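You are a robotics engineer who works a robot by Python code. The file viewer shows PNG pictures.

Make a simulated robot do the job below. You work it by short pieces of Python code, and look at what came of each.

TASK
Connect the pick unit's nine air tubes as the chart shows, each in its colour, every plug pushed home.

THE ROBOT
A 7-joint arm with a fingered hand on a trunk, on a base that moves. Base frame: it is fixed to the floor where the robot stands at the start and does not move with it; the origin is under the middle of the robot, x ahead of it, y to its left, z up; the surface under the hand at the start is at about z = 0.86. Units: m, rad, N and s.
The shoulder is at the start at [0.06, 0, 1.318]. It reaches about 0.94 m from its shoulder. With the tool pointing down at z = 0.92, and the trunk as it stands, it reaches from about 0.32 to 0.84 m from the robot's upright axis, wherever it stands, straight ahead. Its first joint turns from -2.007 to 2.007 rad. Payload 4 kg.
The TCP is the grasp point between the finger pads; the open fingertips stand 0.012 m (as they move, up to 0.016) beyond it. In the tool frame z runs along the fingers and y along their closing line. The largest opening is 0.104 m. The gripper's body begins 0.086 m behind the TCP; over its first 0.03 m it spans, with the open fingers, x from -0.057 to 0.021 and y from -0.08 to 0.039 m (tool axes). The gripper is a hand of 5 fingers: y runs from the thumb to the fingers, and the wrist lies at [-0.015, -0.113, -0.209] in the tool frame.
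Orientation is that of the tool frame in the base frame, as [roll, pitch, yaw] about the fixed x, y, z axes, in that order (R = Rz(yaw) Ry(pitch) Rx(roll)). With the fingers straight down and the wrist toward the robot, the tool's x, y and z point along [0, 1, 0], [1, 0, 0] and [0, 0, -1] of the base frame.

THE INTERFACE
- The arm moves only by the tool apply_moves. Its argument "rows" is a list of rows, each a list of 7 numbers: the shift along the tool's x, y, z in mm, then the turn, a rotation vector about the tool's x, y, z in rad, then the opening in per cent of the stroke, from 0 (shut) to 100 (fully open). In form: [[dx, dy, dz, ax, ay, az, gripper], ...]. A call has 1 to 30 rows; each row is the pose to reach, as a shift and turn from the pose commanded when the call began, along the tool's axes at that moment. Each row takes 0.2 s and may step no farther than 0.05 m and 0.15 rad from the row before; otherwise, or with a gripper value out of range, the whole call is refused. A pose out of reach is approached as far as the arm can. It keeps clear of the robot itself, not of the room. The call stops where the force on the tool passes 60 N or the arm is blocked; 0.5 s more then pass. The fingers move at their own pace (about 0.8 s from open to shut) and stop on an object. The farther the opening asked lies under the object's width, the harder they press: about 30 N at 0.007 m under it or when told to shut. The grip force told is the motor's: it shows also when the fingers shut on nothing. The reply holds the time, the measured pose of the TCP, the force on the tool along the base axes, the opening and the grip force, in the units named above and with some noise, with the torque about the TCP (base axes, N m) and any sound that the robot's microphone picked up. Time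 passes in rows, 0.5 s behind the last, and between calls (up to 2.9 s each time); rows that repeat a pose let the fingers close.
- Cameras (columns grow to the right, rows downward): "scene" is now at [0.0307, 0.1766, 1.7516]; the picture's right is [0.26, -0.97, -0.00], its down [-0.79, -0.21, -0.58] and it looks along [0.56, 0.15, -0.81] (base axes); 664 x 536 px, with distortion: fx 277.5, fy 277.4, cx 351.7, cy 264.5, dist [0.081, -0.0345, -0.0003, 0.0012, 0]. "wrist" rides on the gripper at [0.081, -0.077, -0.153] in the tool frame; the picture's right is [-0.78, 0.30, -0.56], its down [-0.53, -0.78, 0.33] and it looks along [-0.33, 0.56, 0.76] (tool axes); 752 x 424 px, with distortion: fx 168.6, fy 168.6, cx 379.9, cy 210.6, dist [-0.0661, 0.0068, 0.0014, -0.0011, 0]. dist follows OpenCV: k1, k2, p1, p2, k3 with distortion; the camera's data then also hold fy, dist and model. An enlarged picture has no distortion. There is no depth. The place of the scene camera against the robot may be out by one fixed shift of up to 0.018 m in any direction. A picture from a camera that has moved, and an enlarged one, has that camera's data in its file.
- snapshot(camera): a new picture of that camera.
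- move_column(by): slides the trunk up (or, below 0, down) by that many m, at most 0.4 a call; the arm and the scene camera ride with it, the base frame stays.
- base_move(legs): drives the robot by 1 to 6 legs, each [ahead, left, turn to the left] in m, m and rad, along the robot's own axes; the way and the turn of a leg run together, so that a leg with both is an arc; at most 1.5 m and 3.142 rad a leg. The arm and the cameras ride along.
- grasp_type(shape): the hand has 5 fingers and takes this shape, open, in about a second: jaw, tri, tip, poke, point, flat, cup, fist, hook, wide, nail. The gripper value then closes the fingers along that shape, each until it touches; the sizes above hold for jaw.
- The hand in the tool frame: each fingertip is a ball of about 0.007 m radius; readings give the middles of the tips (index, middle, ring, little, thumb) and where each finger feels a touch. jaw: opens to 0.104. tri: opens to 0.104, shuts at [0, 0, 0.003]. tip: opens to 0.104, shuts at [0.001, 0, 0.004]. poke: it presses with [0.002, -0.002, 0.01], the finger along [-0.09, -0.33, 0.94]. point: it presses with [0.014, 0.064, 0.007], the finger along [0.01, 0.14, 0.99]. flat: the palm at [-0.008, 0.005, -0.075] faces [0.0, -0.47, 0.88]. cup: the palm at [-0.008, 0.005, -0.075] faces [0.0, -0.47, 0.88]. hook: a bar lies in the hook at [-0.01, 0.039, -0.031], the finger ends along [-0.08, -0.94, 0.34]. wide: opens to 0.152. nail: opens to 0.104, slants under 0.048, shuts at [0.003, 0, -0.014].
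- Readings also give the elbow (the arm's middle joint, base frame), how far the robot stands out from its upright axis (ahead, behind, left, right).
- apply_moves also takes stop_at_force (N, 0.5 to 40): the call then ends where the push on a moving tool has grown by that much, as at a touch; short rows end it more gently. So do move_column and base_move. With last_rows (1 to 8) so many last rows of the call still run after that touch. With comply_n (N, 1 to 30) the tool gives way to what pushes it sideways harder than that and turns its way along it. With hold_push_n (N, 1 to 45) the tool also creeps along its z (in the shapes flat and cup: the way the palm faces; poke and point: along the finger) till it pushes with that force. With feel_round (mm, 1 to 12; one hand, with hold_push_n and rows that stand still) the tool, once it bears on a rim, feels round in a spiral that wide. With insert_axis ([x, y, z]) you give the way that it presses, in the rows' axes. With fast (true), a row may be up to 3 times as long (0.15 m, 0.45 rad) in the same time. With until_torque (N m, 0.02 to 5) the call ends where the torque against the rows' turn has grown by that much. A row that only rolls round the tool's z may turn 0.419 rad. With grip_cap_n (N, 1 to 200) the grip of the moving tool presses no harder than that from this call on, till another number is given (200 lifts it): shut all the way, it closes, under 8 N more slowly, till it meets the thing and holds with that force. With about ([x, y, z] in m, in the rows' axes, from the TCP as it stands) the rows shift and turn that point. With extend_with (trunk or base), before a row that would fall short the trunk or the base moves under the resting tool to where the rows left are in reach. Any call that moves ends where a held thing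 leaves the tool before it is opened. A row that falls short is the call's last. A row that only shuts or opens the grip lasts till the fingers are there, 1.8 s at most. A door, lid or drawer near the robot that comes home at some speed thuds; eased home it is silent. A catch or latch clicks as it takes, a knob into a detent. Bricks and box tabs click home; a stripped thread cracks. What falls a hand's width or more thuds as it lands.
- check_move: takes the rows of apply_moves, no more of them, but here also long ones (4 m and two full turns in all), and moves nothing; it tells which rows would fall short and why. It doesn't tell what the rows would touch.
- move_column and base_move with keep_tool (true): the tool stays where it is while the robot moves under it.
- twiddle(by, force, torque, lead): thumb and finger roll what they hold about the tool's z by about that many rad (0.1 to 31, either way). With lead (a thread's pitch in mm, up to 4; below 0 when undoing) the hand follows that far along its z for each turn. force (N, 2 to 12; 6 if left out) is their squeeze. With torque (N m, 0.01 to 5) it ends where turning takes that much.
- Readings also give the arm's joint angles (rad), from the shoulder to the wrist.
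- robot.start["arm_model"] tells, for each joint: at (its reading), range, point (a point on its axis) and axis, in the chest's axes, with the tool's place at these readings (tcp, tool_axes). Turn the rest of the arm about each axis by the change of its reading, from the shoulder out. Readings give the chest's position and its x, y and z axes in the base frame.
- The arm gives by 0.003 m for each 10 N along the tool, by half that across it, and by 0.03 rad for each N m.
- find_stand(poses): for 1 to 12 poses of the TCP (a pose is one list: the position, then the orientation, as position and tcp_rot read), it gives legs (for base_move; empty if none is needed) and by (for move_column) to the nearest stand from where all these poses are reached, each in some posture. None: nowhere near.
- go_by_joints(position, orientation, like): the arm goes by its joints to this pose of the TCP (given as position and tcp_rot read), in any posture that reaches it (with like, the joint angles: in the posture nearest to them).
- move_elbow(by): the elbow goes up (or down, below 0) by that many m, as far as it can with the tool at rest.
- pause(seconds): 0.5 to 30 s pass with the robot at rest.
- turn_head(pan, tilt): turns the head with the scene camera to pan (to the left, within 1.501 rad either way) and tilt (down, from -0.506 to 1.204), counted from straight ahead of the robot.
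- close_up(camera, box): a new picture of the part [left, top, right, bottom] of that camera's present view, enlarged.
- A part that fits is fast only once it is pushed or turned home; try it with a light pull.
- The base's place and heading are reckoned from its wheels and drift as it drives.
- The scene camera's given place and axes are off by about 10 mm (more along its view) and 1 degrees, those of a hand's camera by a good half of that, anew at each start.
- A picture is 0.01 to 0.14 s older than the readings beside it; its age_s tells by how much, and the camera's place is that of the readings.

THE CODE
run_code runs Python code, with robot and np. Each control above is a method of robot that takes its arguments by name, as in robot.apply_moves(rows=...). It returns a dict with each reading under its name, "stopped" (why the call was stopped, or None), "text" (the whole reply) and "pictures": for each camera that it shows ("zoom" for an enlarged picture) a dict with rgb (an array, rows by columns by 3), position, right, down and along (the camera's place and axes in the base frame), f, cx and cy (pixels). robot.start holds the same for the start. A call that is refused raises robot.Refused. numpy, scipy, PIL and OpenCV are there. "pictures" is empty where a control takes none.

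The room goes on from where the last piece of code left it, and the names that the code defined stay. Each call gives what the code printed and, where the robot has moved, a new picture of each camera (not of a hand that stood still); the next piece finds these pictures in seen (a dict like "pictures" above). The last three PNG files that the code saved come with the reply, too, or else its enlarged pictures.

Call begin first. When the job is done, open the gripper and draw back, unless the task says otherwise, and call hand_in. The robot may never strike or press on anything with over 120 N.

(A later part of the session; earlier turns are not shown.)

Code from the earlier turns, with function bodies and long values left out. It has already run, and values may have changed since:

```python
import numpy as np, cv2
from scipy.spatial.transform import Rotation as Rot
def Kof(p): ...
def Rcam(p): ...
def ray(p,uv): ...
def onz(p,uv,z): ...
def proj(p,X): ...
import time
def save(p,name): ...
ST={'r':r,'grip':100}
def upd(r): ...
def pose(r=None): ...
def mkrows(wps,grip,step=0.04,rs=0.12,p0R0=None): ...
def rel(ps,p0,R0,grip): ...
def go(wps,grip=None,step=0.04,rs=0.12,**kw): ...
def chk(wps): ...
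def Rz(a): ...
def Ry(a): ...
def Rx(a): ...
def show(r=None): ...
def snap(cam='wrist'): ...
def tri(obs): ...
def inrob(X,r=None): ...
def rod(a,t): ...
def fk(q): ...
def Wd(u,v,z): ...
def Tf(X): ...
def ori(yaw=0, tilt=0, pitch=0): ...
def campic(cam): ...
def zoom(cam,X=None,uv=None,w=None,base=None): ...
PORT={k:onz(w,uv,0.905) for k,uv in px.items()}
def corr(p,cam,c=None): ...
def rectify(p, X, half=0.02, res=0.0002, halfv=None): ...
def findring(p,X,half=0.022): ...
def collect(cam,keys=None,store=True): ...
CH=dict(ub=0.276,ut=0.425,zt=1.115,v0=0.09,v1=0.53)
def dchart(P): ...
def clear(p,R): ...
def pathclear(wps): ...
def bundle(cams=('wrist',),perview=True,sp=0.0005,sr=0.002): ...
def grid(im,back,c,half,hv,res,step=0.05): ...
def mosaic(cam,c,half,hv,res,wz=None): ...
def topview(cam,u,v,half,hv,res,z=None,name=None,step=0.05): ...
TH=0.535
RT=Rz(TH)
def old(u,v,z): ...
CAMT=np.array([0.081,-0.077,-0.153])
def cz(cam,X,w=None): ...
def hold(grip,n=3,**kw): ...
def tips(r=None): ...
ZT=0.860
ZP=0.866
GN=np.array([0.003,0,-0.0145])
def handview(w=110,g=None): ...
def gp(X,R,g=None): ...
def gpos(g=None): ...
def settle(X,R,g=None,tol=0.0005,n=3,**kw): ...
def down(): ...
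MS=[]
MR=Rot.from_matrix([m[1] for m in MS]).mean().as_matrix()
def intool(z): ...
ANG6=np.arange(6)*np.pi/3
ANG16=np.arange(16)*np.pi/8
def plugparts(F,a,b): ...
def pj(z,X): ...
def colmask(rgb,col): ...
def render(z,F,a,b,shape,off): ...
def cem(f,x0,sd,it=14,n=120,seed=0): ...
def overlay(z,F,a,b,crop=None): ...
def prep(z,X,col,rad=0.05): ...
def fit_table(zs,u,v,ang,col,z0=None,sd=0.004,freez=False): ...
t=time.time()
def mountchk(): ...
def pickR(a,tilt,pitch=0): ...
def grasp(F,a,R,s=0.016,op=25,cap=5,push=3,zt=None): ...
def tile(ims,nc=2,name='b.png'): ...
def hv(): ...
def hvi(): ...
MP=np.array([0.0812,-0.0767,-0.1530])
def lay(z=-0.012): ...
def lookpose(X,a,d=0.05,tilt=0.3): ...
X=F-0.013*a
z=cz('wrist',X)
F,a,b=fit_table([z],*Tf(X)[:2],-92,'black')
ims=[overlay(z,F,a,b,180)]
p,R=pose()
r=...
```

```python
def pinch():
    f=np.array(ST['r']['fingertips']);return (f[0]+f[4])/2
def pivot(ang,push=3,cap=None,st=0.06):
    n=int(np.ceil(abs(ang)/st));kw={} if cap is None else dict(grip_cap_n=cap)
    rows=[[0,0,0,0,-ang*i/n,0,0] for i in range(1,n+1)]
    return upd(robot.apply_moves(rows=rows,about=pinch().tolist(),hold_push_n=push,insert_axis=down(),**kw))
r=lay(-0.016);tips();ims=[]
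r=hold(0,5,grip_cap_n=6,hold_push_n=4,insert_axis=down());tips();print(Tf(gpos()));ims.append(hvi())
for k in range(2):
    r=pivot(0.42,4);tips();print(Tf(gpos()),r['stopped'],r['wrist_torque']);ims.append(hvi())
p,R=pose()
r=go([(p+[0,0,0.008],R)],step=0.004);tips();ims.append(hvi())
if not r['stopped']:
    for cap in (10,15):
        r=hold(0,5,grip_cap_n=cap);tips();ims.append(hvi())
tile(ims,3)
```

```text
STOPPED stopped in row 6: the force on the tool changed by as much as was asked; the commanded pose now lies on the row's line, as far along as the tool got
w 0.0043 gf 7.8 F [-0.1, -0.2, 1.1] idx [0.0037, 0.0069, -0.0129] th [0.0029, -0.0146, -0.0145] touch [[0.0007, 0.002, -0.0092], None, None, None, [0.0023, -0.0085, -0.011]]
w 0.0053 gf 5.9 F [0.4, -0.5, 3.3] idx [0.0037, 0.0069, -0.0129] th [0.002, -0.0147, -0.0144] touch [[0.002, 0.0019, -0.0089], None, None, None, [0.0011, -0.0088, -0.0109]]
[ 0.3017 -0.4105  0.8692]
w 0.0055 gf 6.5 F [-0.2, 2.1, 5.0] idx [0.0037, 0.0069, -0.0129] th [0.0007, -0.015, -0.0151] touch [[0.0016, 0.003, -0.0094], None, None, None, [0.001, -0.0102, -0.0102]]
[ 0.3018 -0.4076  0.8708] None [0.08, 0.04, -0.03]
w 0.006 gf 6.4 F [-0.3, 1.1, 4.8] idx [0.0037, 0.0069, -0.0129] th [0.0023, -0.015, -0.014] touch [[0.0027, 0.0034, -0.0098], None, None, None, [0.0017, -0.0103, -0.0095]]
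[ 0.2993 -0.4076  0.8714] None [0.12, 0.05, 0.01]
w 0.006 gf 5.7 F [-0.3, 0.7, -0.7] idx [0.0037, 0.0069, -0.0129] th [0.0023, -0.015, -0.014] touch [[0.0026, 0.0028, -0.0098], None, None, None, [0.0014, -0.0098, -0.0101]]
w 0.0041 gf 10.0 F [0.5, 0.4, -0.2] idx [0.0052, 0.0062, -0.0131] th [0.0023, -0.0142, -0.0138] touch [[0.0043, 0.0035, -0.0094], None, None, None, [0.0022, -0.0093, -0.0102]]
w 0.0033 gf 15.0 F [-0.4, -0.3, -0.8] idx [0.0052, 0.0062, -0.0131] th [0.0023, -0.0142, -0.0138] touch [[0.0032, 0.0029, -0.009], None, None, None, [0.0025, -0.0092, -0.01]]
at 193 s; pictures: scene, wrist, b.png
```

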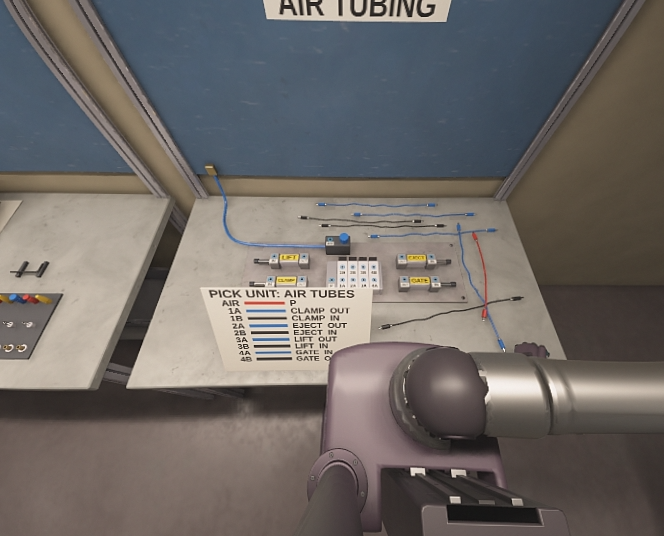

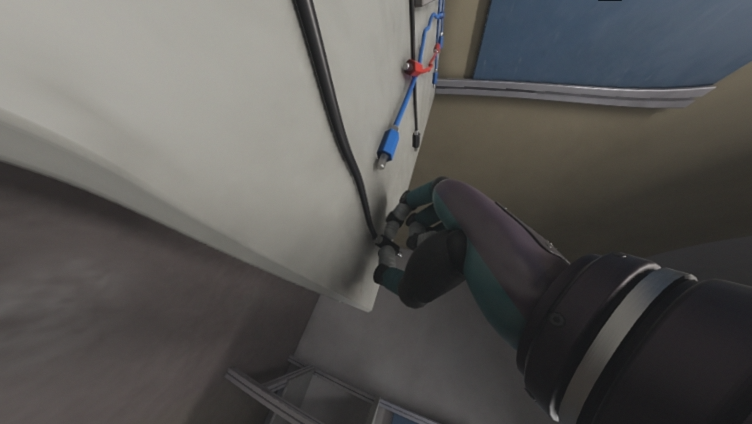

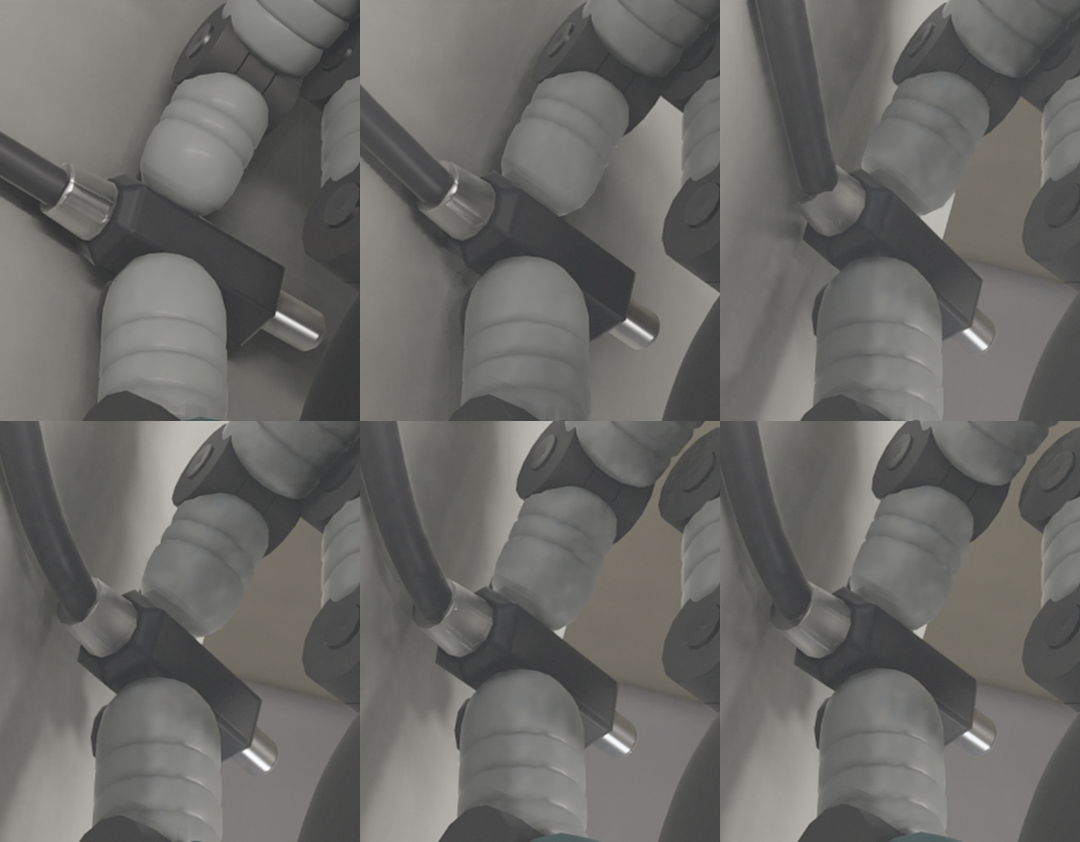

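```python
def inpoly(h,P):
    e=np.roll(h,-1,0)-h
    cr=e[None,:,0]*(P[:,None,1]-h[None,:,1])-e[None,:,1]*(P[:,None,0]-h[None,:,0])
    return (cr>0).all(1)|(cr<0).all(1)
def edgesamples(h,ds=4.):
    e=np.roll(h,-1,0)-h;L=np.linalg.norm(e,axis=1)+1e-9;cs=np.concatenate([[0],np.cumsum(L)])
    s=np.arange(0,cs[-1],ds);i=np.searchsorted(cs,s,side='right')-1
    return h[i]+e[i]*((s-cs[i])/L[i])[:,None],np.stack([e[i,1],-e[i,0]],1)/L[i][:,None]
def gradmaps(rgb,sig):
    f=np.log(cv2.GaussianBlur(rgb.astype(np.float32),(0,0),sig)+12)
    gx=cv2.Sobel(f,cv2.CV_32F,1,0)/8*sig*2.5;gy=cv2.Sobel(f,cv2.CV_32F,0,1)/8*sig*2.5
    return gx,gy
def edgescore(z,F,a,b,gm,occ=None):
    parts=plugparts(F,a,b);hs=[cv2.convexHull(pj(z,P).astype(np.float32))[:,0] for P in parts]
    order=[0,1,2,3] if (F-z['position'])@a>0.013 else [3,2,1,0]
    tot=0;Hh,Ww=gm[0].shape[:2]
    for k,i in enumerate(order):
        if i==3: continue
        P,N=edgesamples(hs[i]);ok=(P[:,0]>1)&(P[:,0]<Ww-2)&(P[:,1]>1)&(P[:,1]<Hh-2)
        for j in order[k+1:]: ok&=~inpoly(hs[j],P)
        P,N=P[ok],N[ok];ix=np.rint(P[:,0]).astype(int);iy=np.rint(P[:,1]).astype(int)
        g=np.abs(gm[0][iy,ix]*N[:,:1]+gm[1][iy,ix]*N[:,1:]).max(1);g=np.tanh(g/0.3)-0.25
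        if occ is not None: g=g*(1-occ[iy,ix])
        tot+=g.sum()
    return tot*4
def handgeo(x):
    # x: axis point (x,y,z) at the pinch, s behind front face, theta, side angle, roll
    a=np.array([-np.sin(x[4])*np.cos(x[5]),np.sin(x[5]),np.cos(x[4])*np.cos(x[5])])
    e=np.array([0,1.,0]);e-=a*(e@a);e/=np.linalg.norm(e);g=np.cross(a,e)
    b=np.cos(x[6])*g+np.sin(x[6])*e
    return x[:3]+x[3]*a,a,b
def thumbmask(z,r):
    t=np.array(r['fingertips'][4]);m=np.zeros(z['rgb'].shape[:2],np.uint8)
    for k in np.linspace(0,1,12):
        X=t+k*np.array([0,-0.026,-0.0055]);c=pj(z,X[None])[0];rad=0.0082*z['f']/((X-z['position'])@z['Rc'][:,2])
        cv2.circle(m,(int(c[0]),int(c[1])),int(rad),1,-1)
    return m.astype(np.float32)
def fit_hand(col,th0,s0=0.016,sth=0.25,draw=True):
    r=ST['r'];z=intool(hv());z['Rc']=Rcam(z)
    occ=thumbmask(z,r);w=colmask(z['rgb'][:,170:570],col)*(1-occ[:,170:570]);off=np.array([170,0])
    pc=pinch();x0=np.array([pc[0],pc[1],pc[2]+0.003,s0,th0,0,0]);sp=np.array([0.002,0.0008,0.002,0.006,0.5,0.08,0.25])
    x=x0;sd=np.array([0.0012,0.0005,0.0012,0.003,sth,0.05,0.15])
    for sig,wr in ((4,0.03),(1.6,0.008)):
        gm=gradmaps(z['rgb'],sig)
        def f(x):
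            g=handgeo(x)
            return edgescore(z,*g,gm,occ)+wr*(render(z,*g,w.shape,off)*w).sum()/255-10*(((x-x0)/sp)**2).sum()
        x,s=cem(f,x,sd,it=12,n=100);sd=sd*0.35
    F,a,b=handgeo(x);tip=F+0.012*a
    print('hand fit: s %.1f theta %.1f side %.1f roll %.1f'%((F-pc)@a*1000,*np.degrees(x[4:7])),'off',(x[:3]-pc-((x[:3]-pc)@a)*a)*1000,'tip',tip,'score %.0f'%s)
    im=overlay(z,F,a,b)
    cs,_=cv2.findContours(occ.astype(np.uint8),cv2.RETR_EXTERNAL,cv2.CHAIN_APPROX_NONE);cv2.drawContours(im,cs,-1,(255,0,255),1)
    return dict(F=F,a=a,b=b,tip=tip,th=x[4],im=im[:,190:550],score=s)
t=time.time();h=fit_hand('black',1.2);print(time.time()-t);ims=[h['im']]
r=hold(0,3,grip_cap_n=4);tips()
r=lay(-0.014);tips()
r=hold(0,10,hold_push_n=6,insert_axis=down());tips();print(Tf(gpos()));ims.append(hvi())
p,R=pose()
r=go([(p+[0,0,0.008],R)],step=0.004);tips();ims.append(hvi())
if not r['stopped']:
    for cap in (10,15):
        r=hold(0,5,grip_cap_n=cap);tips()
    h=fit_hand('black',0.9);ims.append(h['im'])
tile(ims,4)
```

```text
hand fit: s 16.6 theta 72.8 side 5.9 roll -25.1 off [ 1.0611 -0.2335  3.5135] tip [-0.0224 -0.0013 -0.0015] score 332
3.1044201850891113
w 0.0062 gf 3.9 F [-0.1, -0.1, 1.0] idx [0.0043, 0.0064, -0.0122] th [0.0032, -0.0163, -0.0152] touch [[0.0035, 0.0017, -0.0104], None, None, None, [0.0019, -0.0102, -0.0088]]
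STOPPED stopped in row 2: the force on the tool changed by as much as was asked; the commanded pose now lies on the row's line, as far along as the tool got
w 0.0035 gf 2.8 F [0.3, 0.5, 2.9] idx [0.0036, 0.0033, -0.0141] th [0.0035, -0.014, -0.0143] touch [[0.0084, 0.0, -0.0084], None, None, None, [0.0074, -0.0098, -0.0075]]
w 0.0027 gf 3.6 F [-0.6, 0.9, 5.6] idx [0.0048, 0.0051, -0.014] th [0.0021, -0.013, -0.0146] touch [[0.0083, 0.0003, -0.007], None, None, None, [0.0076, -0.0084, -0.0076]]
[ 0.3002 -0.4085  0.8787]
STOPPED stopped in row 3: the held thing left the tool; the commanded pose is now the measured one
w 0.0001 gf 3.6 F [-0.9, -0.1, 0.5] idx [0.0051, 0.0019, -0.015] th [0.0029, -0.0106, -0.0159] touch None
at 199 s; pictures: scene, wrist, b.png
```

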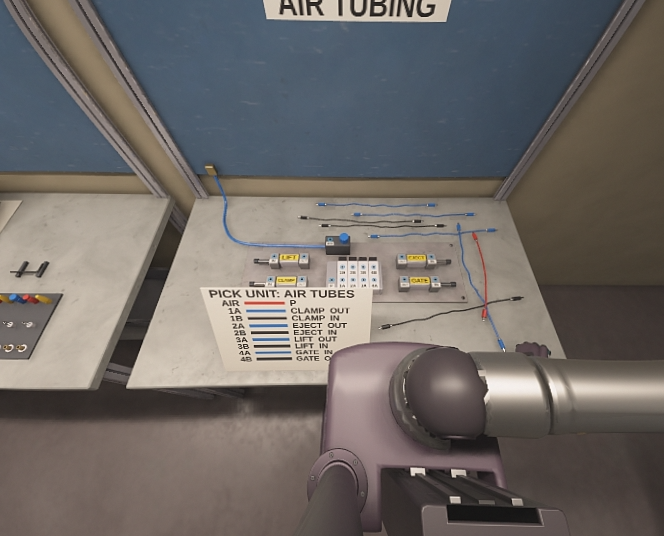

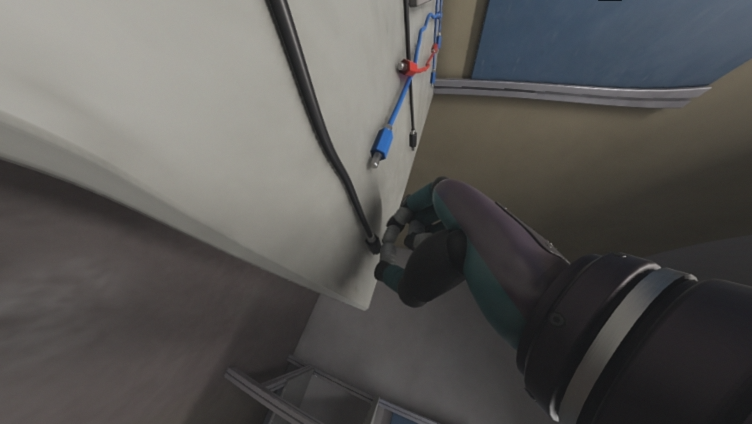

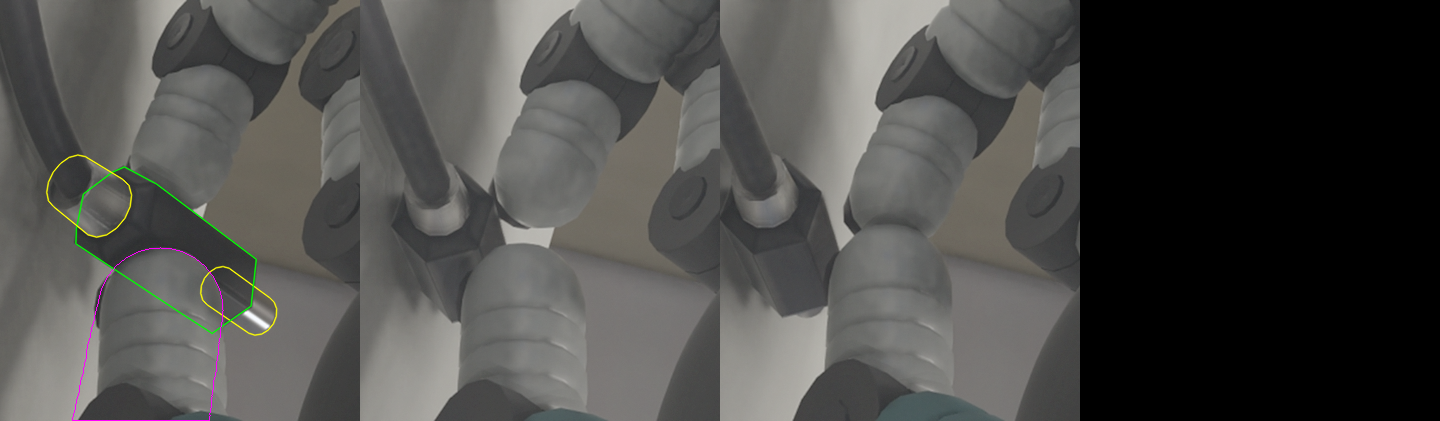

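```python
r=hold(25,3)
X=F-0.013*a+Wd(0,0.003,0)
r=go([gp(X+[0,0,0.04],pose()[1]),lookpose(X,a)],grip=40)
def look(X,ang,col,**kw):
    z=cz('wrist',X);F,a,b=fit_table([z],*Tf(X)[:2],ang,col,**kw);return F,a,b,overlay(z,F,a,b,180)
F,a,b,im=look(X,-92,'black');ims=[im]
R=pickR(a,0.84,-0.03)
r=go([gp(F-0.016*a+[0,0,0.04],R)],grip=25)
r=grasp(F,a,R,s=0.015,cap=5,push=5);ims.append(hvi())
p,R=pose()
r=go([(p+[0,0,0.012],R)],step=0.006);tips();ims.append(hvi())
if not r['stopped']:
    h=fit_hand('black',0.73,sth=0.1);ims.append(h['im'])
    X=gpos()
    r=go([gp(X+[0,0,0.03],ori(0,0)),gp(X+[0,0,0.035],ori(0,0.73))],rs=0.08);tips()
    if not r['stopped']: h=fit_hand('black',0.73,sth=0.1);ims.append(h['im'])
tile(ims,5)
```

```text
fit mid [ 0.2936 -0.4156  0.866 ] ang -90.7 el 0.0 score 0.98
STOPPED stopped in row 6: the force on the tool changed by as much as was asked; the commanded pose now lies on the row's line, as far along as the tool got
w 0.0257 gf 0.1 F [-0.2, -0.3, 1.4] idx [0.0025, 0.0195, -0.0131] th [0.0026, -0.021, -0.0151] touch [None, None, None, None, [0.0085, -0.0163, -0.0081]]
G-C [-0.0001  0.0004  0.0025]
w 0.0086 gf 4.8 F [-1.1, 0.8, 4.5] idx [0.0036, 0.0107, -0.0135] th [0.0017, -0.0137, -0.0145] touch [[0.0015, 0.0053, -0.0087], None, None, None, [0.0007, -0.0089, -0.0089]]
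G-C [-0.0002  0.0007  0.0026]
w 0.0076 gf 3.3 F [0.0, 0.0, -0.3] idx [0.0047, 0.0104, -0.013] th [0.0027, -0.0134, -0.0154] touch [[0.004, 0.0052, -0.0098], None, None, None, [0.0039, -0.0091, -0.0101]]
hand fit: s 16.3 theta 43.7 side 0.7 roll -28.6 off [ 2.9543 -0.189   2.8293] tip [-0.0129 -0.0014  0.0091] score 256
STOPPED stopped in row 6: the held thing left the tool; the commanded pose is now the measured one
w 0.0 gf 3.2 F [-0.5, 0.0, 0.2] idx [0.0035, 0.0044, -0.0138] th [0.0024, -0.0074, -0.0152] touch None
at 216 s; pictures: scene, wrist, b.png
```

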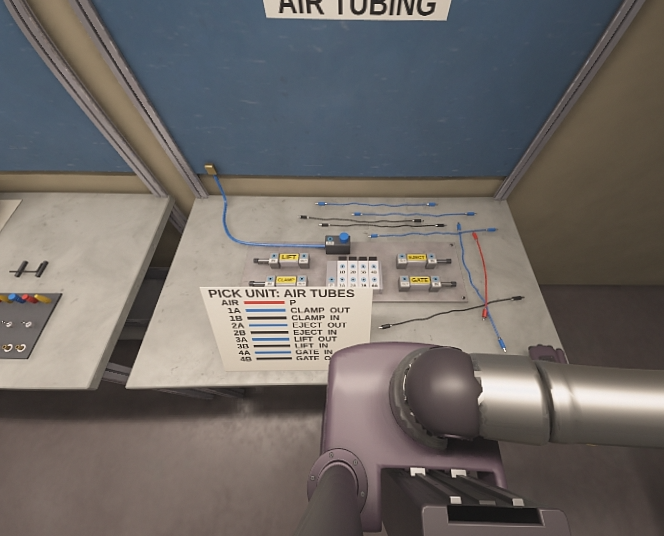

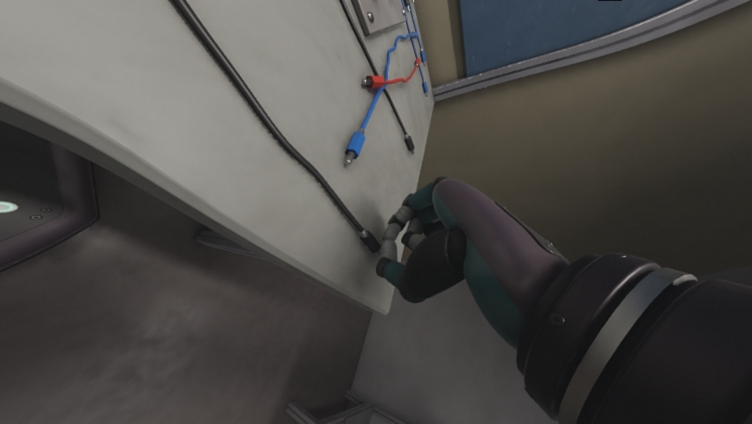

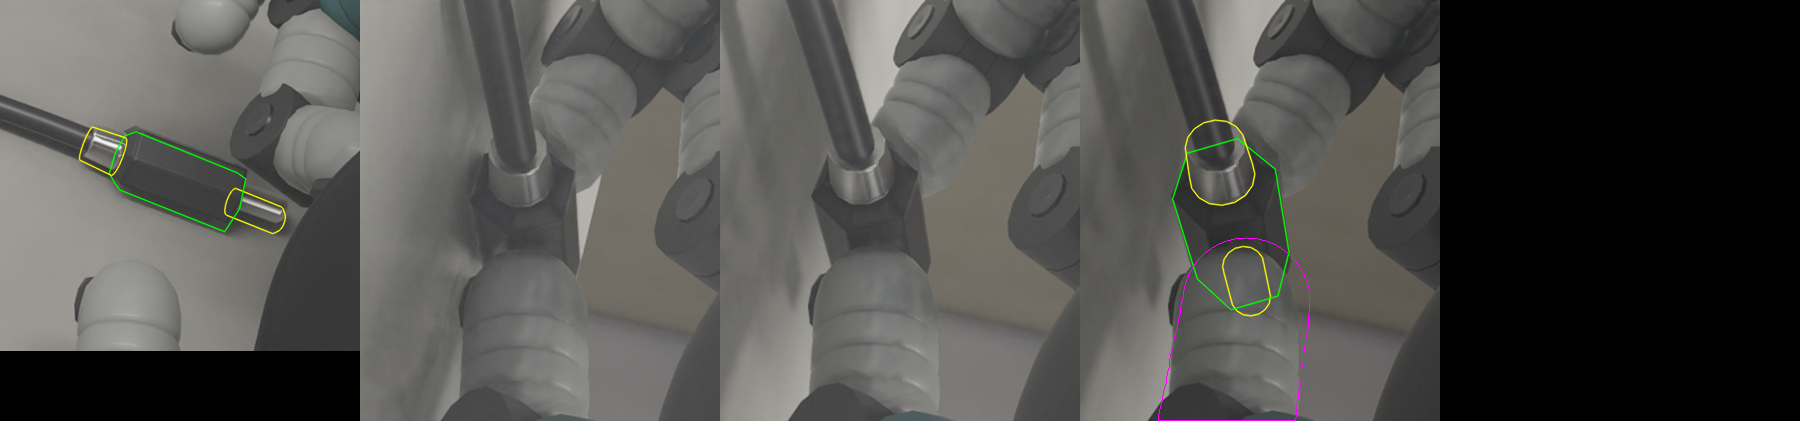

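```python
r=hold(30,3)
X=gpos()
r=go([gp(X+[0,0,0.06],ori(0,-0.2)),gp(Wd(0.55,-0.33,1.0),ori(0.3,0.3))],grip=40);show()
_=topview('scene',0.62,0.12,0.14,0.42,0.0005,z=0.9144,name='a.png',step=0.02)
_=topview('wrist',0.62,-0.12,0.12,0.2,0.0004,z=0.9144,name='b.png',step=0.02)
```

```text
{'position': [0.6437, 0.0005, 0.9849], 'tcp_rot': [-3.138, -0.3, 2.404], 'force': [-0.2, -1.5, -1.0], 'gripper_width': 0.041, 'grip_force': 0.1, 'joint angles': [0.932, 1.145, -0.037, 1.361, -2.196, -0.967, 1.276], 'elbow': [0.438, -0.0404, 1.4638], 'stopped': None}
at 221 s; pictures: scene, wrist, a.png, b.png
```

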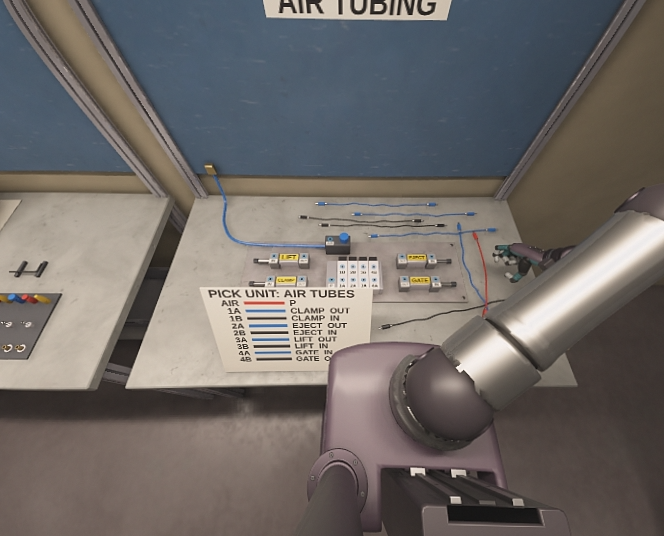

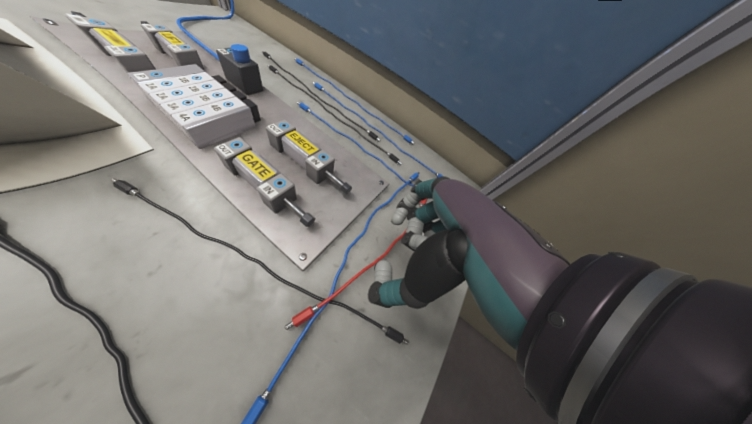

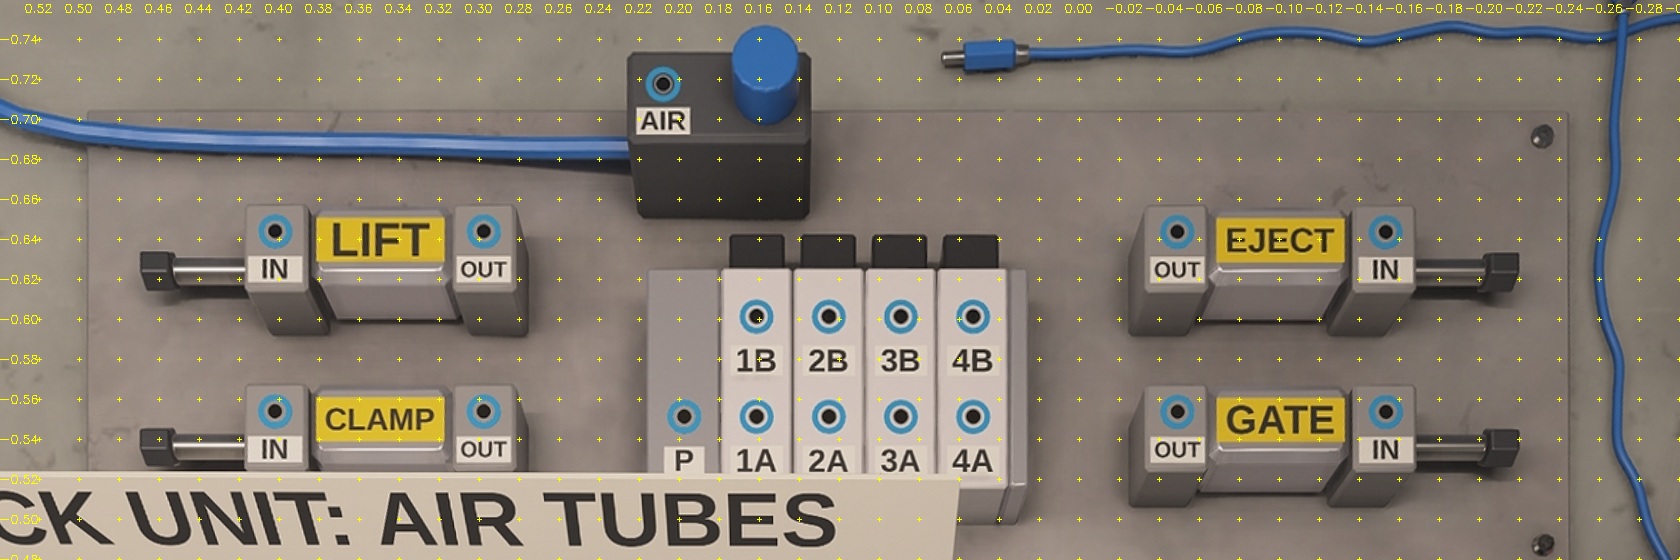

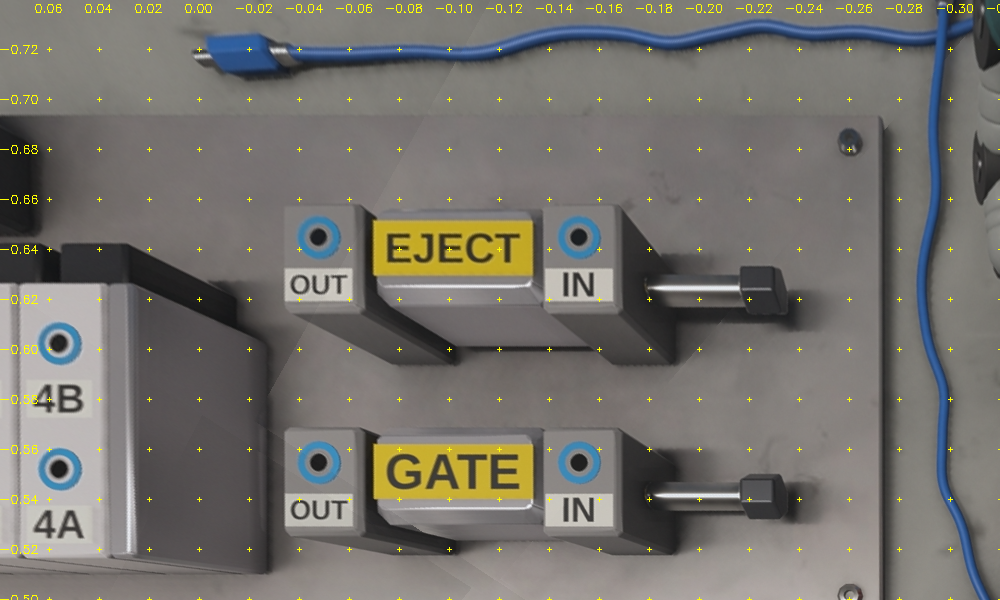

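```python
PTAB={k:RT.T@PORT[k] for k in PORT}
OT=np.zeros(3)
LIB=r'''
def Wd(u,v,z): return RT@np.array([u,v,z],float)+OT
def Wv(u,v,z): return RT@np.array([u,v,z],float)
def Tf(X): return RT.T@(np.array(X,float)-OT)
def Tv(a): return RT.T@np.array(a,float)
UP=np.array([0,0,1.])
def rectify(p,X,half=0.02,res=0.0002,halfv=None):
    hv_=halfv or half
    n=int(2*half/res);m=int(2*hv_/res);c=Tf(X)
    uu=c[0]+half-(np.arange(n)+.5)*res;vv=c[1]+hv_-(np.arange(m)+.5)*res
    U,Vv=np.meshgrid(uu,vv,indexing='ij')
    P=np.stack([U,Vv,np.full_like(U,c[2])],-1).reshape(-1,3)@RT.T+OT
    Xc=(P-p['position'])@Rcam(p)
    x=Xc[:,0]/Xc[:,2];y=Xc[:,1]/Xc[:,2]
    bad=(Xc[:,2]<0)|(x*x+y*y>12)
    if 'dist' in p:
        k1,k2,p1,p2,k3=p['dist'];r2=x*x+y*y;f=1+k1*r2+k2*r2*r2
        if k1>0: bad|=r2>2.6
        x,y=x*f+2*p1*x*y+p2*(r2+2*x*x),y*f+p1*(r2+2*y*y)+2*p2*x*y
    mx=(x*p['f']+p['cx']).reshape(n,m).astype(np.float32);my=(y*p.get('fy',p['f'])+p['cy']).reshape(n,m).astype(np.float32)
    mx[bad.reshape(n,m)]=-10
    im=cv2.remap(p['rgb'],mx,my,cv2.INTER_LINEAR)
    back=lambda col,row: Wd(c[0]+half-(row+.5)*res,c[1]+hv_-(col+.5)*res,c[2])
    return im,back
def dchart(P):
    P=(np.atleast_2d(P)-OT)@RT
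    a=np.array([CH['ub'],ZT]);b=np.array([CH['ut'],CH['zt']]);d=b-a
    t=np.clip(((P[:,[0,2]]-a)@d)/(d@d),0,1);e=np.linalg.norm(P[:,[0,2]]-(a+t[:,None]*d),axis=1)
    dv=np.maximum(0,np.maximum(CH['v0']-P[:,1],P[:,1]-CH['v1']))
    return np.hypot(e,dv)
SPH=np.array([[0.003,0.018,-0.0137,0.0075],[0.002,-0.018,-0.015,0.008],[0.004,0.035,-0.016,0.0075],[0.006,0.05,-0.038,0.0085],[0.008,0.04,-0.062,0.009],[0.01,0.03,-0.086,0.011],
 [0.002,-0.043,-0.02,0.009],[0.002,-0.05,-0.056,0.012],[0.0,-0.042,-0.08,0.018],
 [-0.011,0.034,-0.032,0.008],[-0.011,0.018,-0.032,0.008],[-0.011,0.003,-0.032,0.008],[-0.029,0.032,-0.04,0.008],[-0.028,0.016,-0.04,0.008],[-0.027,0.002,-0.04,0.008],[-0.046,0.028,-0.05,0.008],[-0.04,0.0,-0.048,0.008],
 [-0.047,0.022,-0.088,0.012],[-0.02,0.025,-0.088,0.013],[0.0,-0.01,-0.105,0.024],[-0.034,-0.01,-0.105,0.024],[-0.017,-0.045,-0.125,0.036],[-0.015,-0.071,-0.153,0.045],[-0.015,-0.113,-0.209,0.055],[0.085,-0.084,-0.162,0.033]])
BOX=[(0.516,0.626,0.026,0.216,0.9155),(0.626,0.646,0.04,0.176,0.908),(0.672,0.72,0.134,0.224,0.9353),(0.685,0.717,0.141,0.173,0.957),(0.485,0.735,-0.265,0.515,0.866)]
for u_ in (0.554,0.644):
    BOX+=[(u_-0.03,u_+0.0135,-0.168,-0.033,0.9145),(u_-0.03,u_+0.0135,0.283,0.418,0.9145),(u_-0.018,u_+0.002,-0.226,-0.168,0.902),(u_-0.018,u_+0.002,0.418,0.476,0.902)]
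BOX+=[(0.69,0.715,0.224,0.55,0.9)]
def dbox(P,b):
    return np.sqrt(np.maximum(0,np.maximum(b[0]-P[:,0],P[:,0]-b[1]))**2+np.maximum(0,np.maximum(b[2]-P[:,1],P[:,1]-b[3]))**2+np.maximum(0,P[:,2]-b[4])**2)
def clear(p,R):
    P=p+SPH[:,:3]@R.T;r=SPH[:,3];Q=(P-OT)@RT
    d=dict(chart=(dchart(P)-r).min(),wall=(0.97-Q[:,0]-r).min(),table=(Q[2:,2]-r[2:]).min()-ZT,unit=min((dbox(Q,b)-r).min() for b in BOX),plugs=9)
    for k in FILLED:
        t=PTAB[k];d['plugs']=min(d['plugs'],(np.sqrt((Q[:,0]-t[0])**2+(Q[:,1]-t[1])**2+np.maximum(0,Q[:,2]-t[2]-0.03)**2)-r-0.007).min())
    return {k:round(float(v),3) for k,v in d.items()}
def pathclear(wps,start=None):
    cs=[clear(p,R) for p,R in mkrows(wps,0,0.015,0.06,p0R0=start)]
    return {k:min(c[k] for c in cs) for k in cs[0]}
def setframe(th,o):
    global TH,RT,OT
    TH=th;RT=Rz(th);OT=np.array(o,float)
    for k in PTAB: PORT[k]=Wd(*PTAB[k])
def reloc(keys=None,cam='wrist'):
    o=collect(cam,keys or [k for k in PORT if k not in FILLED],store=False)
    if len(o)<2: print('reloc: only',list(o));return o
    A=np.array([PTAB[k][:2] for k in o]);B=np.array([o[k][1][:2] for k in o])
    th=TH
    if np.ptp(A,axis=0).max()>0.09:
        a=A-A.mean(0);b=B-B.mean(0);th=np.arctan2((a[:,0]*b[:,1]-a[:,1]*b[:,0]).sum(),(a*b).sum())
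    t=B.mean(0)-Rz(th)[:2,:2]@A.mean(0);res=B-(A@Rz(th)[:2,:2].T+t)
    old={k:PORT[k].copy() for k in o};setframe(th,[t[0],t[1],0])
    print('reloc',len(o),'TH %.4f'%th,'shift mm',(np.mean([Tv(PORT[k]-old[k]) for k in o],0)*1000).round(1),'max res mm %.1f'%(np.abs(res).max()*1000));return o
def truepose():
    w=campic('wrist');R=Rcam(w)@MR.T;return np.array(w['position'])-R@MP,R
def tpos(g=None):
    p,R=truepose();return p+R@(GN if g is None else g)
def shift(d,R=None,step=0.01,**kw):
    p,R0=pose();return go([(p+d,R0 if R is None else R)],step=step,**kw)
def settle(X,R,g=None,tol=0.0006,n=4,**kw):
    g=GN if g is None else g
    for i in range(n):
        pt,Rt=truepose();pm,Rm=pose()
        e=X-(pt+Rt@g);er=np.linalg.norm(Rot.from_matrix(R@Rt.T).as_rotvec())
        if np.linalg.norm(e)<tol and er<0.012: break
        Rn=R@Rt.T@Rm
        r=go([(pm+Rm@g+e-Rn@g,Rn)],step=0.01,**kw)
        if r['stopped']: return r
    return ST['r']
def pickR(a,tilt=0,pitch=0):
    at=Tv(a);yaw=np.arctan2(at[1],at[0])+np.pi/2
    return Rot.from_rotvec(-np.array(a)*pitch).as_matrix()@ori(yaw,-tilt)
def fit_table(zs,u,v,ang,col,z0=None,sd=0.004,freez=False):
    z0=z0 or ZP
    ps=[prep(z,Wd(u,v,z0),col) for z in zs]
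    def geo(x):
        el=x[4] if freez else 0
        a=Wv(np.cos(x[2])*np.cos(el),np.sin(x[2])*np.cos(el),np.sin(el));b=Wv(-np.sin(x[2]),np.cos(x[2]),0);return Wd(x[0],x[1],x[3] if freez else z0)+0.013*a,a,b
    ar=[render(z,*geo([u,v,np.radians(ang),z0,0]),w.shape,off).sum()+1. for z,(w,off) in zip(zs,ps)]
    def f(x): return np.mean([(render(z,*geo(x),w.shape,off)*w).sum()/A for z,(w,off),A in zip(zs,ps,ar)])
    n=5 if freez else 3
    x,s=cem(f,[u,v,np.radians(ang),z0,0][:n],[sd,sd,0.2,0.003,0.1][:n],it=14 if freez else 11,n=90)
    gms=[gradmaps(z['rgb'],1.6) for z in zs]
    def f2(x): return 150*f(x)+np.mean([edgescore(z,*geo(x),gm) for z,gm in zip(zs,gms)])
    x,s2=cem(f2,x,[0.0006,0.0006,0.03,0.001,0.04][:n],it=7,n=60)
    F,a,b=geo(x);print('fit mid',Tf(F-0.013*a),'ang %.1f el %.1f score %.2f %.0f'%(np.degrees(x[2]),np.degrees(np.arcsin(a[2])),f(x),s2))
    return F,a,b
def look(X,ang,col,**kw):
    z=cz('wrist',X);F,a,b=fit_table([z],*Tf(X)[:2],ang,col,**kw);return F,a,b,overlay(z,F,a,b,180)
def elbow():
    r=ST['r'];pp,RR,ps,ax=fk(r['joint angles']);C=np.array(r['chest axes']).T;W=ps@C.T+r['chest position']
    P=np.vstack([np.linspace(W[1],W[3],10),np.linspace(W[3],W[5],10)])
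    return 'elbow',Tf(W[3]).round(3),'arm-chart %.3f'%(dchart(P).min()-0.06),'q',r['joint angles']
def show(r=None):
    r=r or ST['r'];print('G',Tf(gpos()),'F',r['force'],*elbow(),r['stopped'] or '')
'''
FILLED=[]
open('lib1.py','w').write(LIB);exec(LIB)
MP=np.array([0.081,-0.0767,-0.153]);MR=MR@Rot.from_rotvec([0.001,0.0007,-0.003]).as_matrix()
CH.update(v0=0.07)
r=go([gp(Wd(0.52,-0.12,1.03),ori(0.5,0.2))]);show()
x,y,h_=r['robot x, y, heading'];print(Tf([x,y,0]),h_)
d=Rz(-h_)@(Wd(0.18,-0.02,0)-[x,y,0])
r=upd(robot.base_move(legs=[[d[0],d[1],0.02]]));print(r['robot x, y, heading'],r['stopped'])
r=upd(robot.pause(seconds=0.5));show()
o=reloc();o=reloc();print({k:(Tv(v[1]-PORT[k])*1000).round(1)[:2] for k,v in o.items()})
tile([np.zeros((8,8,3),np.uint8)])
```

```text
G [ 0.5164 -0.1175  1.0304] F [0.3, -0.5, -0.9] elbow [ 0.336 -0.2    1.551] arm-chart 0.251 q [0.873, 0.838, 0.225, 2.044, -1.951, -0.548, 0.836] 
[0.1146 0.0038 0.    ] 0.512
[0.162, 0.0739, 0.538] None
G [ 0.5851 -0.1338  1.0308] F [1.1, 0.5, 0.5] elbow [ 0.406 -0.219  1.551] arm-chart 0.235 q [0.873, 0.84, 0.223, 2.042, -1.955, -0.552, 0.84] 
reloc 17 TH 0.5360 shift mm [-0.  -0.6  0. ] max res mm 0.9
reloc 17 TH 0.5360 shift mm [ 0. -0.  0.] max res mm 0.9
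{'CI': array([ 0.2, -1.2]), 'CO': array([ 0.1, -0.6]), 'LI': array([-0.1, -1. ]), 'LO': array([-0.1, -0.5]), 'P': array([ 0. , -0.1]), 'A1': array([0., 0.]), 'A2': array([-0. ,  0.1]), 'A3': array([-0. ,  0.2]), 'A4': array([-0. ,  0.3]), 'B1': array([-0.1,  0. ]), 'B2': array([-0.1,  0.2]), 'B3': array([-0. ,  0.3]), 'B4': array([-0. ,  0.4]), 'EO': array([-0. ,  0.4]), 'GO': array([-0. ,  0.4]), 'GI': array([0. , 0.5]), 'EI': array([0.1, 0.5])}
at 224 s; pictures: scene, wrist, b.png
```

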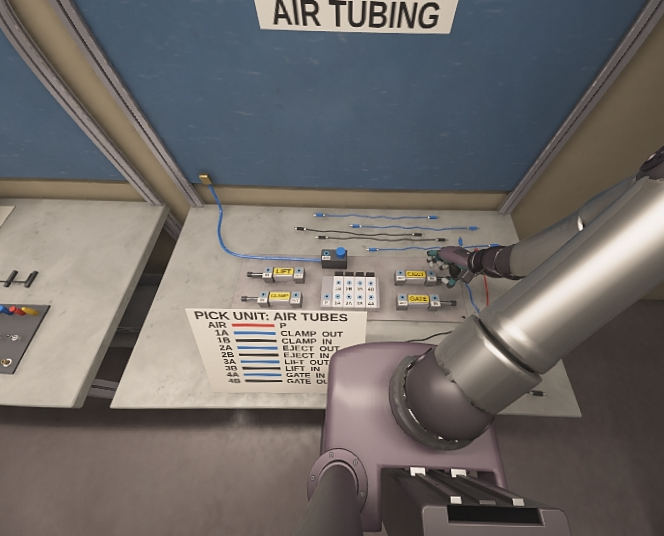

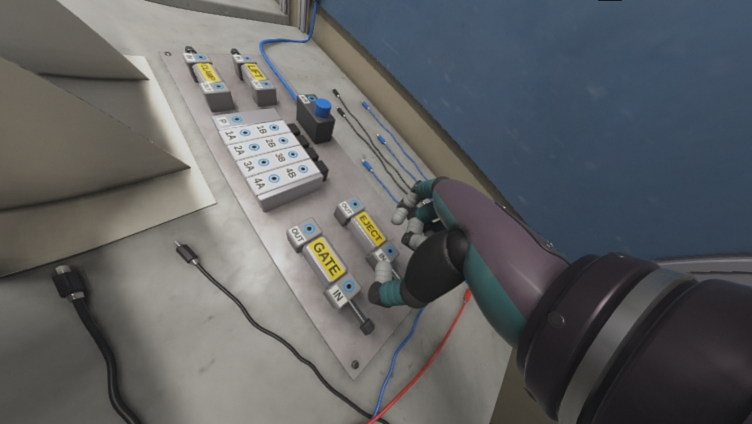

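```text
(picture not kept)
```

```python
X=Wd(0.762,-0.345,ZP);a=Wv(1,0.1,0);a/=np.linalg.norm(a)
wp=[gp(Wd(0.68,-0.3,0.98),ori(1.3,0.1)),lookpose(X,a,0.05,0.0)]
print(pathclear(wp),chk(wp+[gp(X,pickR(a))]))
```

```text
{'chart': 0.204, 'wall': 0.143, 'table': 0.04, 'unit': 0.071, 'plugs': 9.0} would fall short: row 2, 3 (row 2: joint 4 at its end (1 is at the shoulder); short by 0.037 m and 0.122 rad; no clear posture reaches the last pose from here; it does with the base 0.1 m ahead and 0.0 to the left and the trunk moved by -0.15; it does with the tool turned by [-0.07, -0.524, 0.0] rad about the base axes; with extend_with the robot looks for a place from which the rows are in reach)
fingertips at the last pose, as now bent (base frame): [[0.817, 0.116, 0.864], [0.844, 0.096, 0.898], [0.858, 0.103, 0.906], [0.868, 0.108, 0.913], [0.85, 0.07, 0.866]]
at 224 s; pictures: scene, wrist
```

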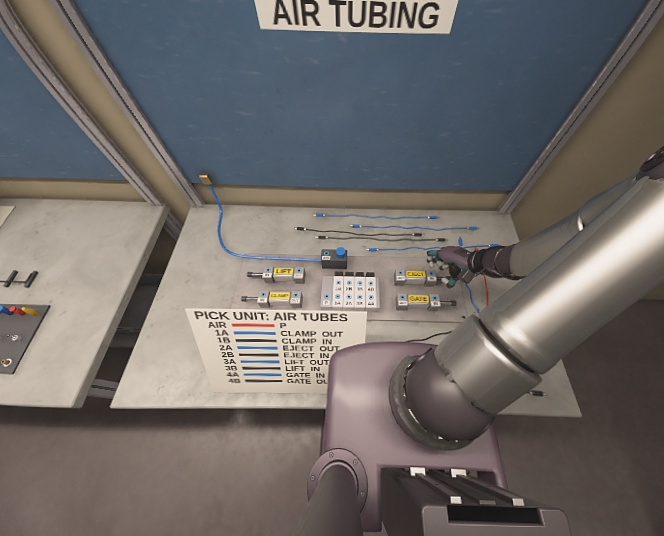

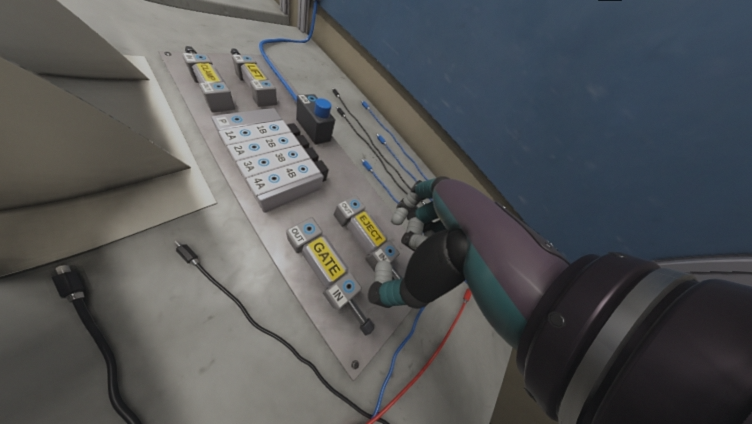

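```python
wp=[gp(Wd(0.66,-0.25,1.0),ori(-0.5,0.1)),lookpose(X,-a,0.06,0.0)]
print(pathclear(wp),chk(wp+[gp(X,pickR(-a))]))
r=go(wp,grip=45);r=upd(robot.pause(seconds=0.5));show()
F,a,b,im=look(X,5,'red',sd=0.006)
z=cz('wrist',X);save(overlay(z,F,a,b),'b.png')
```

```text
{'chart': 0.189, 'wall': 0.079, 'table': 0.048, 'unit': 0.06, 'plugs': 9.0} every row is in reach
fingertips at the last pose, as now bent (base frame): [[0.847, 0.069, 0.864], [0.82, 0.088, 0.898], [0.805, 0.081, 0.906], [0.795, 0.076, 0.913], [0.813, 0.114, 0.866]]
G [ 0.785  -0.3164  0.9137] F [-0.1, -0.3, 0.1] elbow [0.587 0.031 1.306] arm-chart 0.145 q [-0.14, 1.602, -0.929, 1.162, 0.646, 0.485, 1.031] 
fit mid [ 0.765  -0.3488  0.866 ] ang 7.3 el 0.0 score 0.81 429
at 230 s; pictures: scene, wrist, b.png
```

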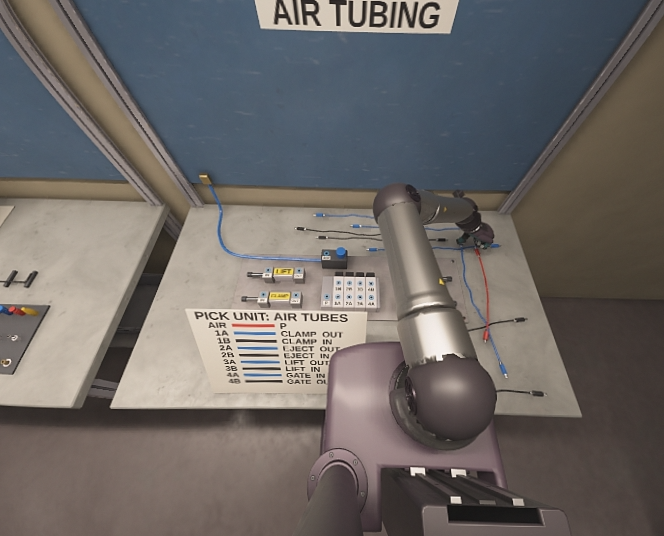

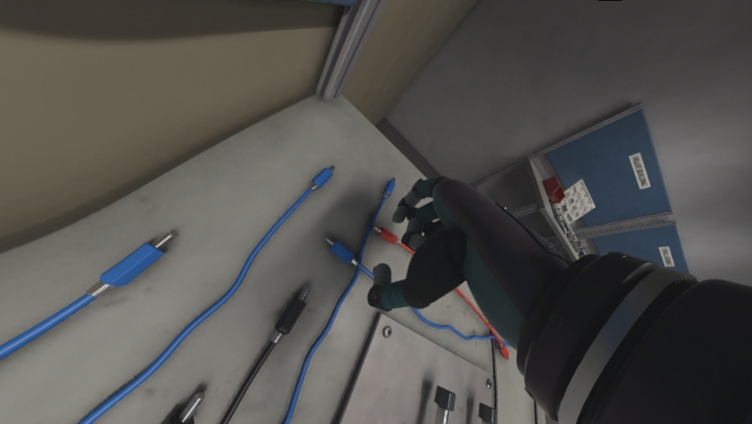

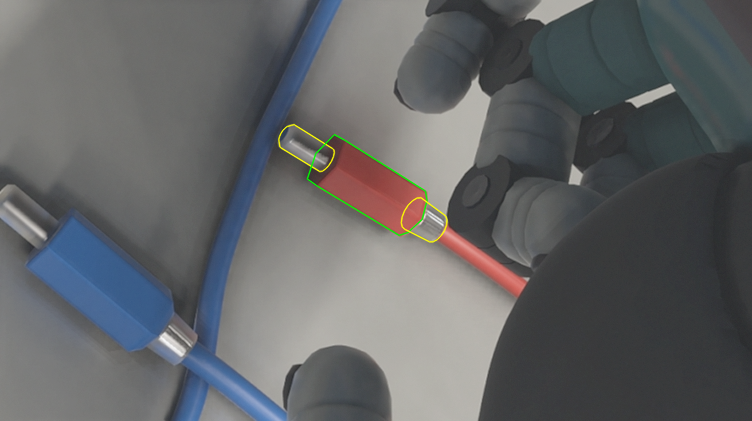

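```python
LIB2=r'''
class Halt(Exception): pass
def armchart():
    return float(elbow()[2].split()[1])
def travel(wps,grip=None,step=0.03,rs=0.1,n=7,**kw):
    # long move in short pieces, watching arm-to-chart distance and held plug
    c=pathclear(wps)
    if c['chart']<0.012 or c['wall']<0.01 or c['unit']<-0.001 or c['table']<-0.001 or c['plugs']<-0.001: raise Halt('path not clear %s'%c)
    ps=mkrows(wps,0,step,rs)
    for i in range(0,len(ps),n):
        r=go(ps[i:i+n],grip=grip,step=step*1.3,rs=min(rs*1.3,0.145),**kw)
        if r['stopped']: raise Halt(r['stopped'])
        if np.linalg.norm(pose()[0]-ps[min(i+n,len(ps))-1][0])>0.012: show();raise Halt('fell short: '+r['text'][-300:])
        if armchart()<0.07:
            r=upd(robot.move_elbow(by=0.06))
            if armchart()<0.04: show();raise Halt('elbow near chart')
    return r
def span():
    t=ST['r'].get('touch')
    if not t or t[0] is None or t[4] is None: return 0
    return t[0][1]-t[4][1]
def tips(r=None):
    r=r or ST['r'];t=r.get('touch') or [None]*5
    f=lambda x: None if x is None else (np.array(x)*1000).round(1).tolist()
    print('w',r['gripper_width'],'gf',r['grip_force'],'F',r['force'],'i',f(r['fingertips'][0]),'t',f(r['fingertips'][4]),'touch',f(t[0]),f(t[4]),'' if all(x is None for x in t[1:4]) else ('OTHERS',t[1:4]))
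def go(wps,grip=None,step=0.04,rs=0.12,**kw):
    if grip is None: grip=ST['grip']
    ST['grip']=grip
    ps=mkrows(wps,grip,step,rs)
    while ps:
        ch=[];p0,R0=pose()
        for q in ps[:28]:
            if ch and np.linalg.norm(Rot.from_matrix(R0.T@q[1]).as_rotvec())>2.6: break
            ch.append(q)
        ps=ps[len(ch):]
        r=upd(robot.apply_moves(rows=rel(ch,p0,R0,grip),**kw))
        if r['stopped']:
            if 'changed by as much' not in r['stopped']: print('STOPPED',r['stopped'])
            return r
    return r
def grasp(F,a,R,s=0.013,op=25,cap=5,push=3,cap2=8):
    C=F-s*a
    if ST['grip']!=op: hold(op,1)
    settle(C+[0,0,0.016],R,tol=0.001,n=2);settle(C+[0,0,0.007],R,stop_at_force=3)
    r=shift([0,0,-0.011],step=0.0015,stop_at_force=2.5)
    r=hold(0,3,grip_cap_n=cap,hold_push_n=push,insert_axis=down());tips();print('G-C',(Tv(tpos()-C)*1000).round(1))
    r=shift([0,0,0.014],step=0.006);tips()
    if r['stopped'] or not span(): raise Halt('no hold')
    if cap2: r=hold(0,5,grip_cap_n=cap2);tips()
    if not span(): raise Halt('no hold')
    return r
def putdown(up=0.04):
    r=shift([0,0,-(gpos()[2]-0.862)],step=0.003,stop_at_force=2.0)
    r=hold(25,3);return shift([0,0,up])
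'''
open('lib2.py','w').write(LIB2);exec(LIB2)
R=pickR(-a)
travel([gp(F-0.013*a+[0,0,0.03],R)],grip=25)
r=grasp(F,a,R);ims=[hvi()];show()
a2=Wv(np.cos(-0.5),np.sin(-0.5),0);R2=pickR(-a2)
wp=[gp(gpos()+[0,0,0.015],R),gp(Wd(0.665,-0.40,0.89),R2)]
print(chk(wp));travel(wp,step=0.02);tips();ims.append(hvi())
putdown();show()
tile(ims,4)
```

```text
w 0.0091 gf 5.2 F [-1.0, 1.0, 2.7] i [3.9, 10.7, -15.0] t [2.5, -14.1, -15.0] touch [4.5, 7.1, -12.9] [3.3, -7.9, -13.1] 
G-C [0.2 0.7 0.8]
w 0.0087 gf 5.3 F [-0.6, -0.3, 0.0] i [4.0, 9.8, -13.5] t [1.5, -14.3, -14.2] touch [3.5, 5.8, -12.9] [3.0, -8.0, -12.2] 
w 0.0073 gf 8.3 F [0.7, 0.0, 0.7] i [4.0, 9.8, -13.5] t [3.1, -12.5, -15.4] touch [3.5, 5.2, -12.6] [3.0, -7.7, -13.4] 
G [ 0.7642 -0.3481  0.8819] F [0.7, 0.0, 0.7] elbow [0.589 0.001 1.289] arm-chart 0.142 q [-0.054, 1.649, -0.883, 1.136, 0.642, 0.398, 0.981] 
every row is in reach
fingertips at the last pose, as now bent (base frame): [[0.779, -0.015, 0.888], [0.767, -0.004, 0.933], [0.749, -0.002, 0.94], [0.737, -0.002, 0.945], [0.777, 0.008, 0.889]]
w 0.0067 gf 8.0 F [0.5, -0.4, 0.0] i [4.2, 8.9, -13.2] t [3.1, -12.5, -15.4] touch [2.1, 3.7, -9.5] [1.4, -7.5, -10.9] 
G [ 0.6658 -0.3977  0.9092] F [0.6, -0.3, -0.2] elbow [ 0.589 -0.014  1.286] arm-chart 0.143 q [-0.012, 1.658, -1.019, 1.196, 0.675, 0.749, 1.401]
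at 250 s; pictures: scene, wrist, b.png
```

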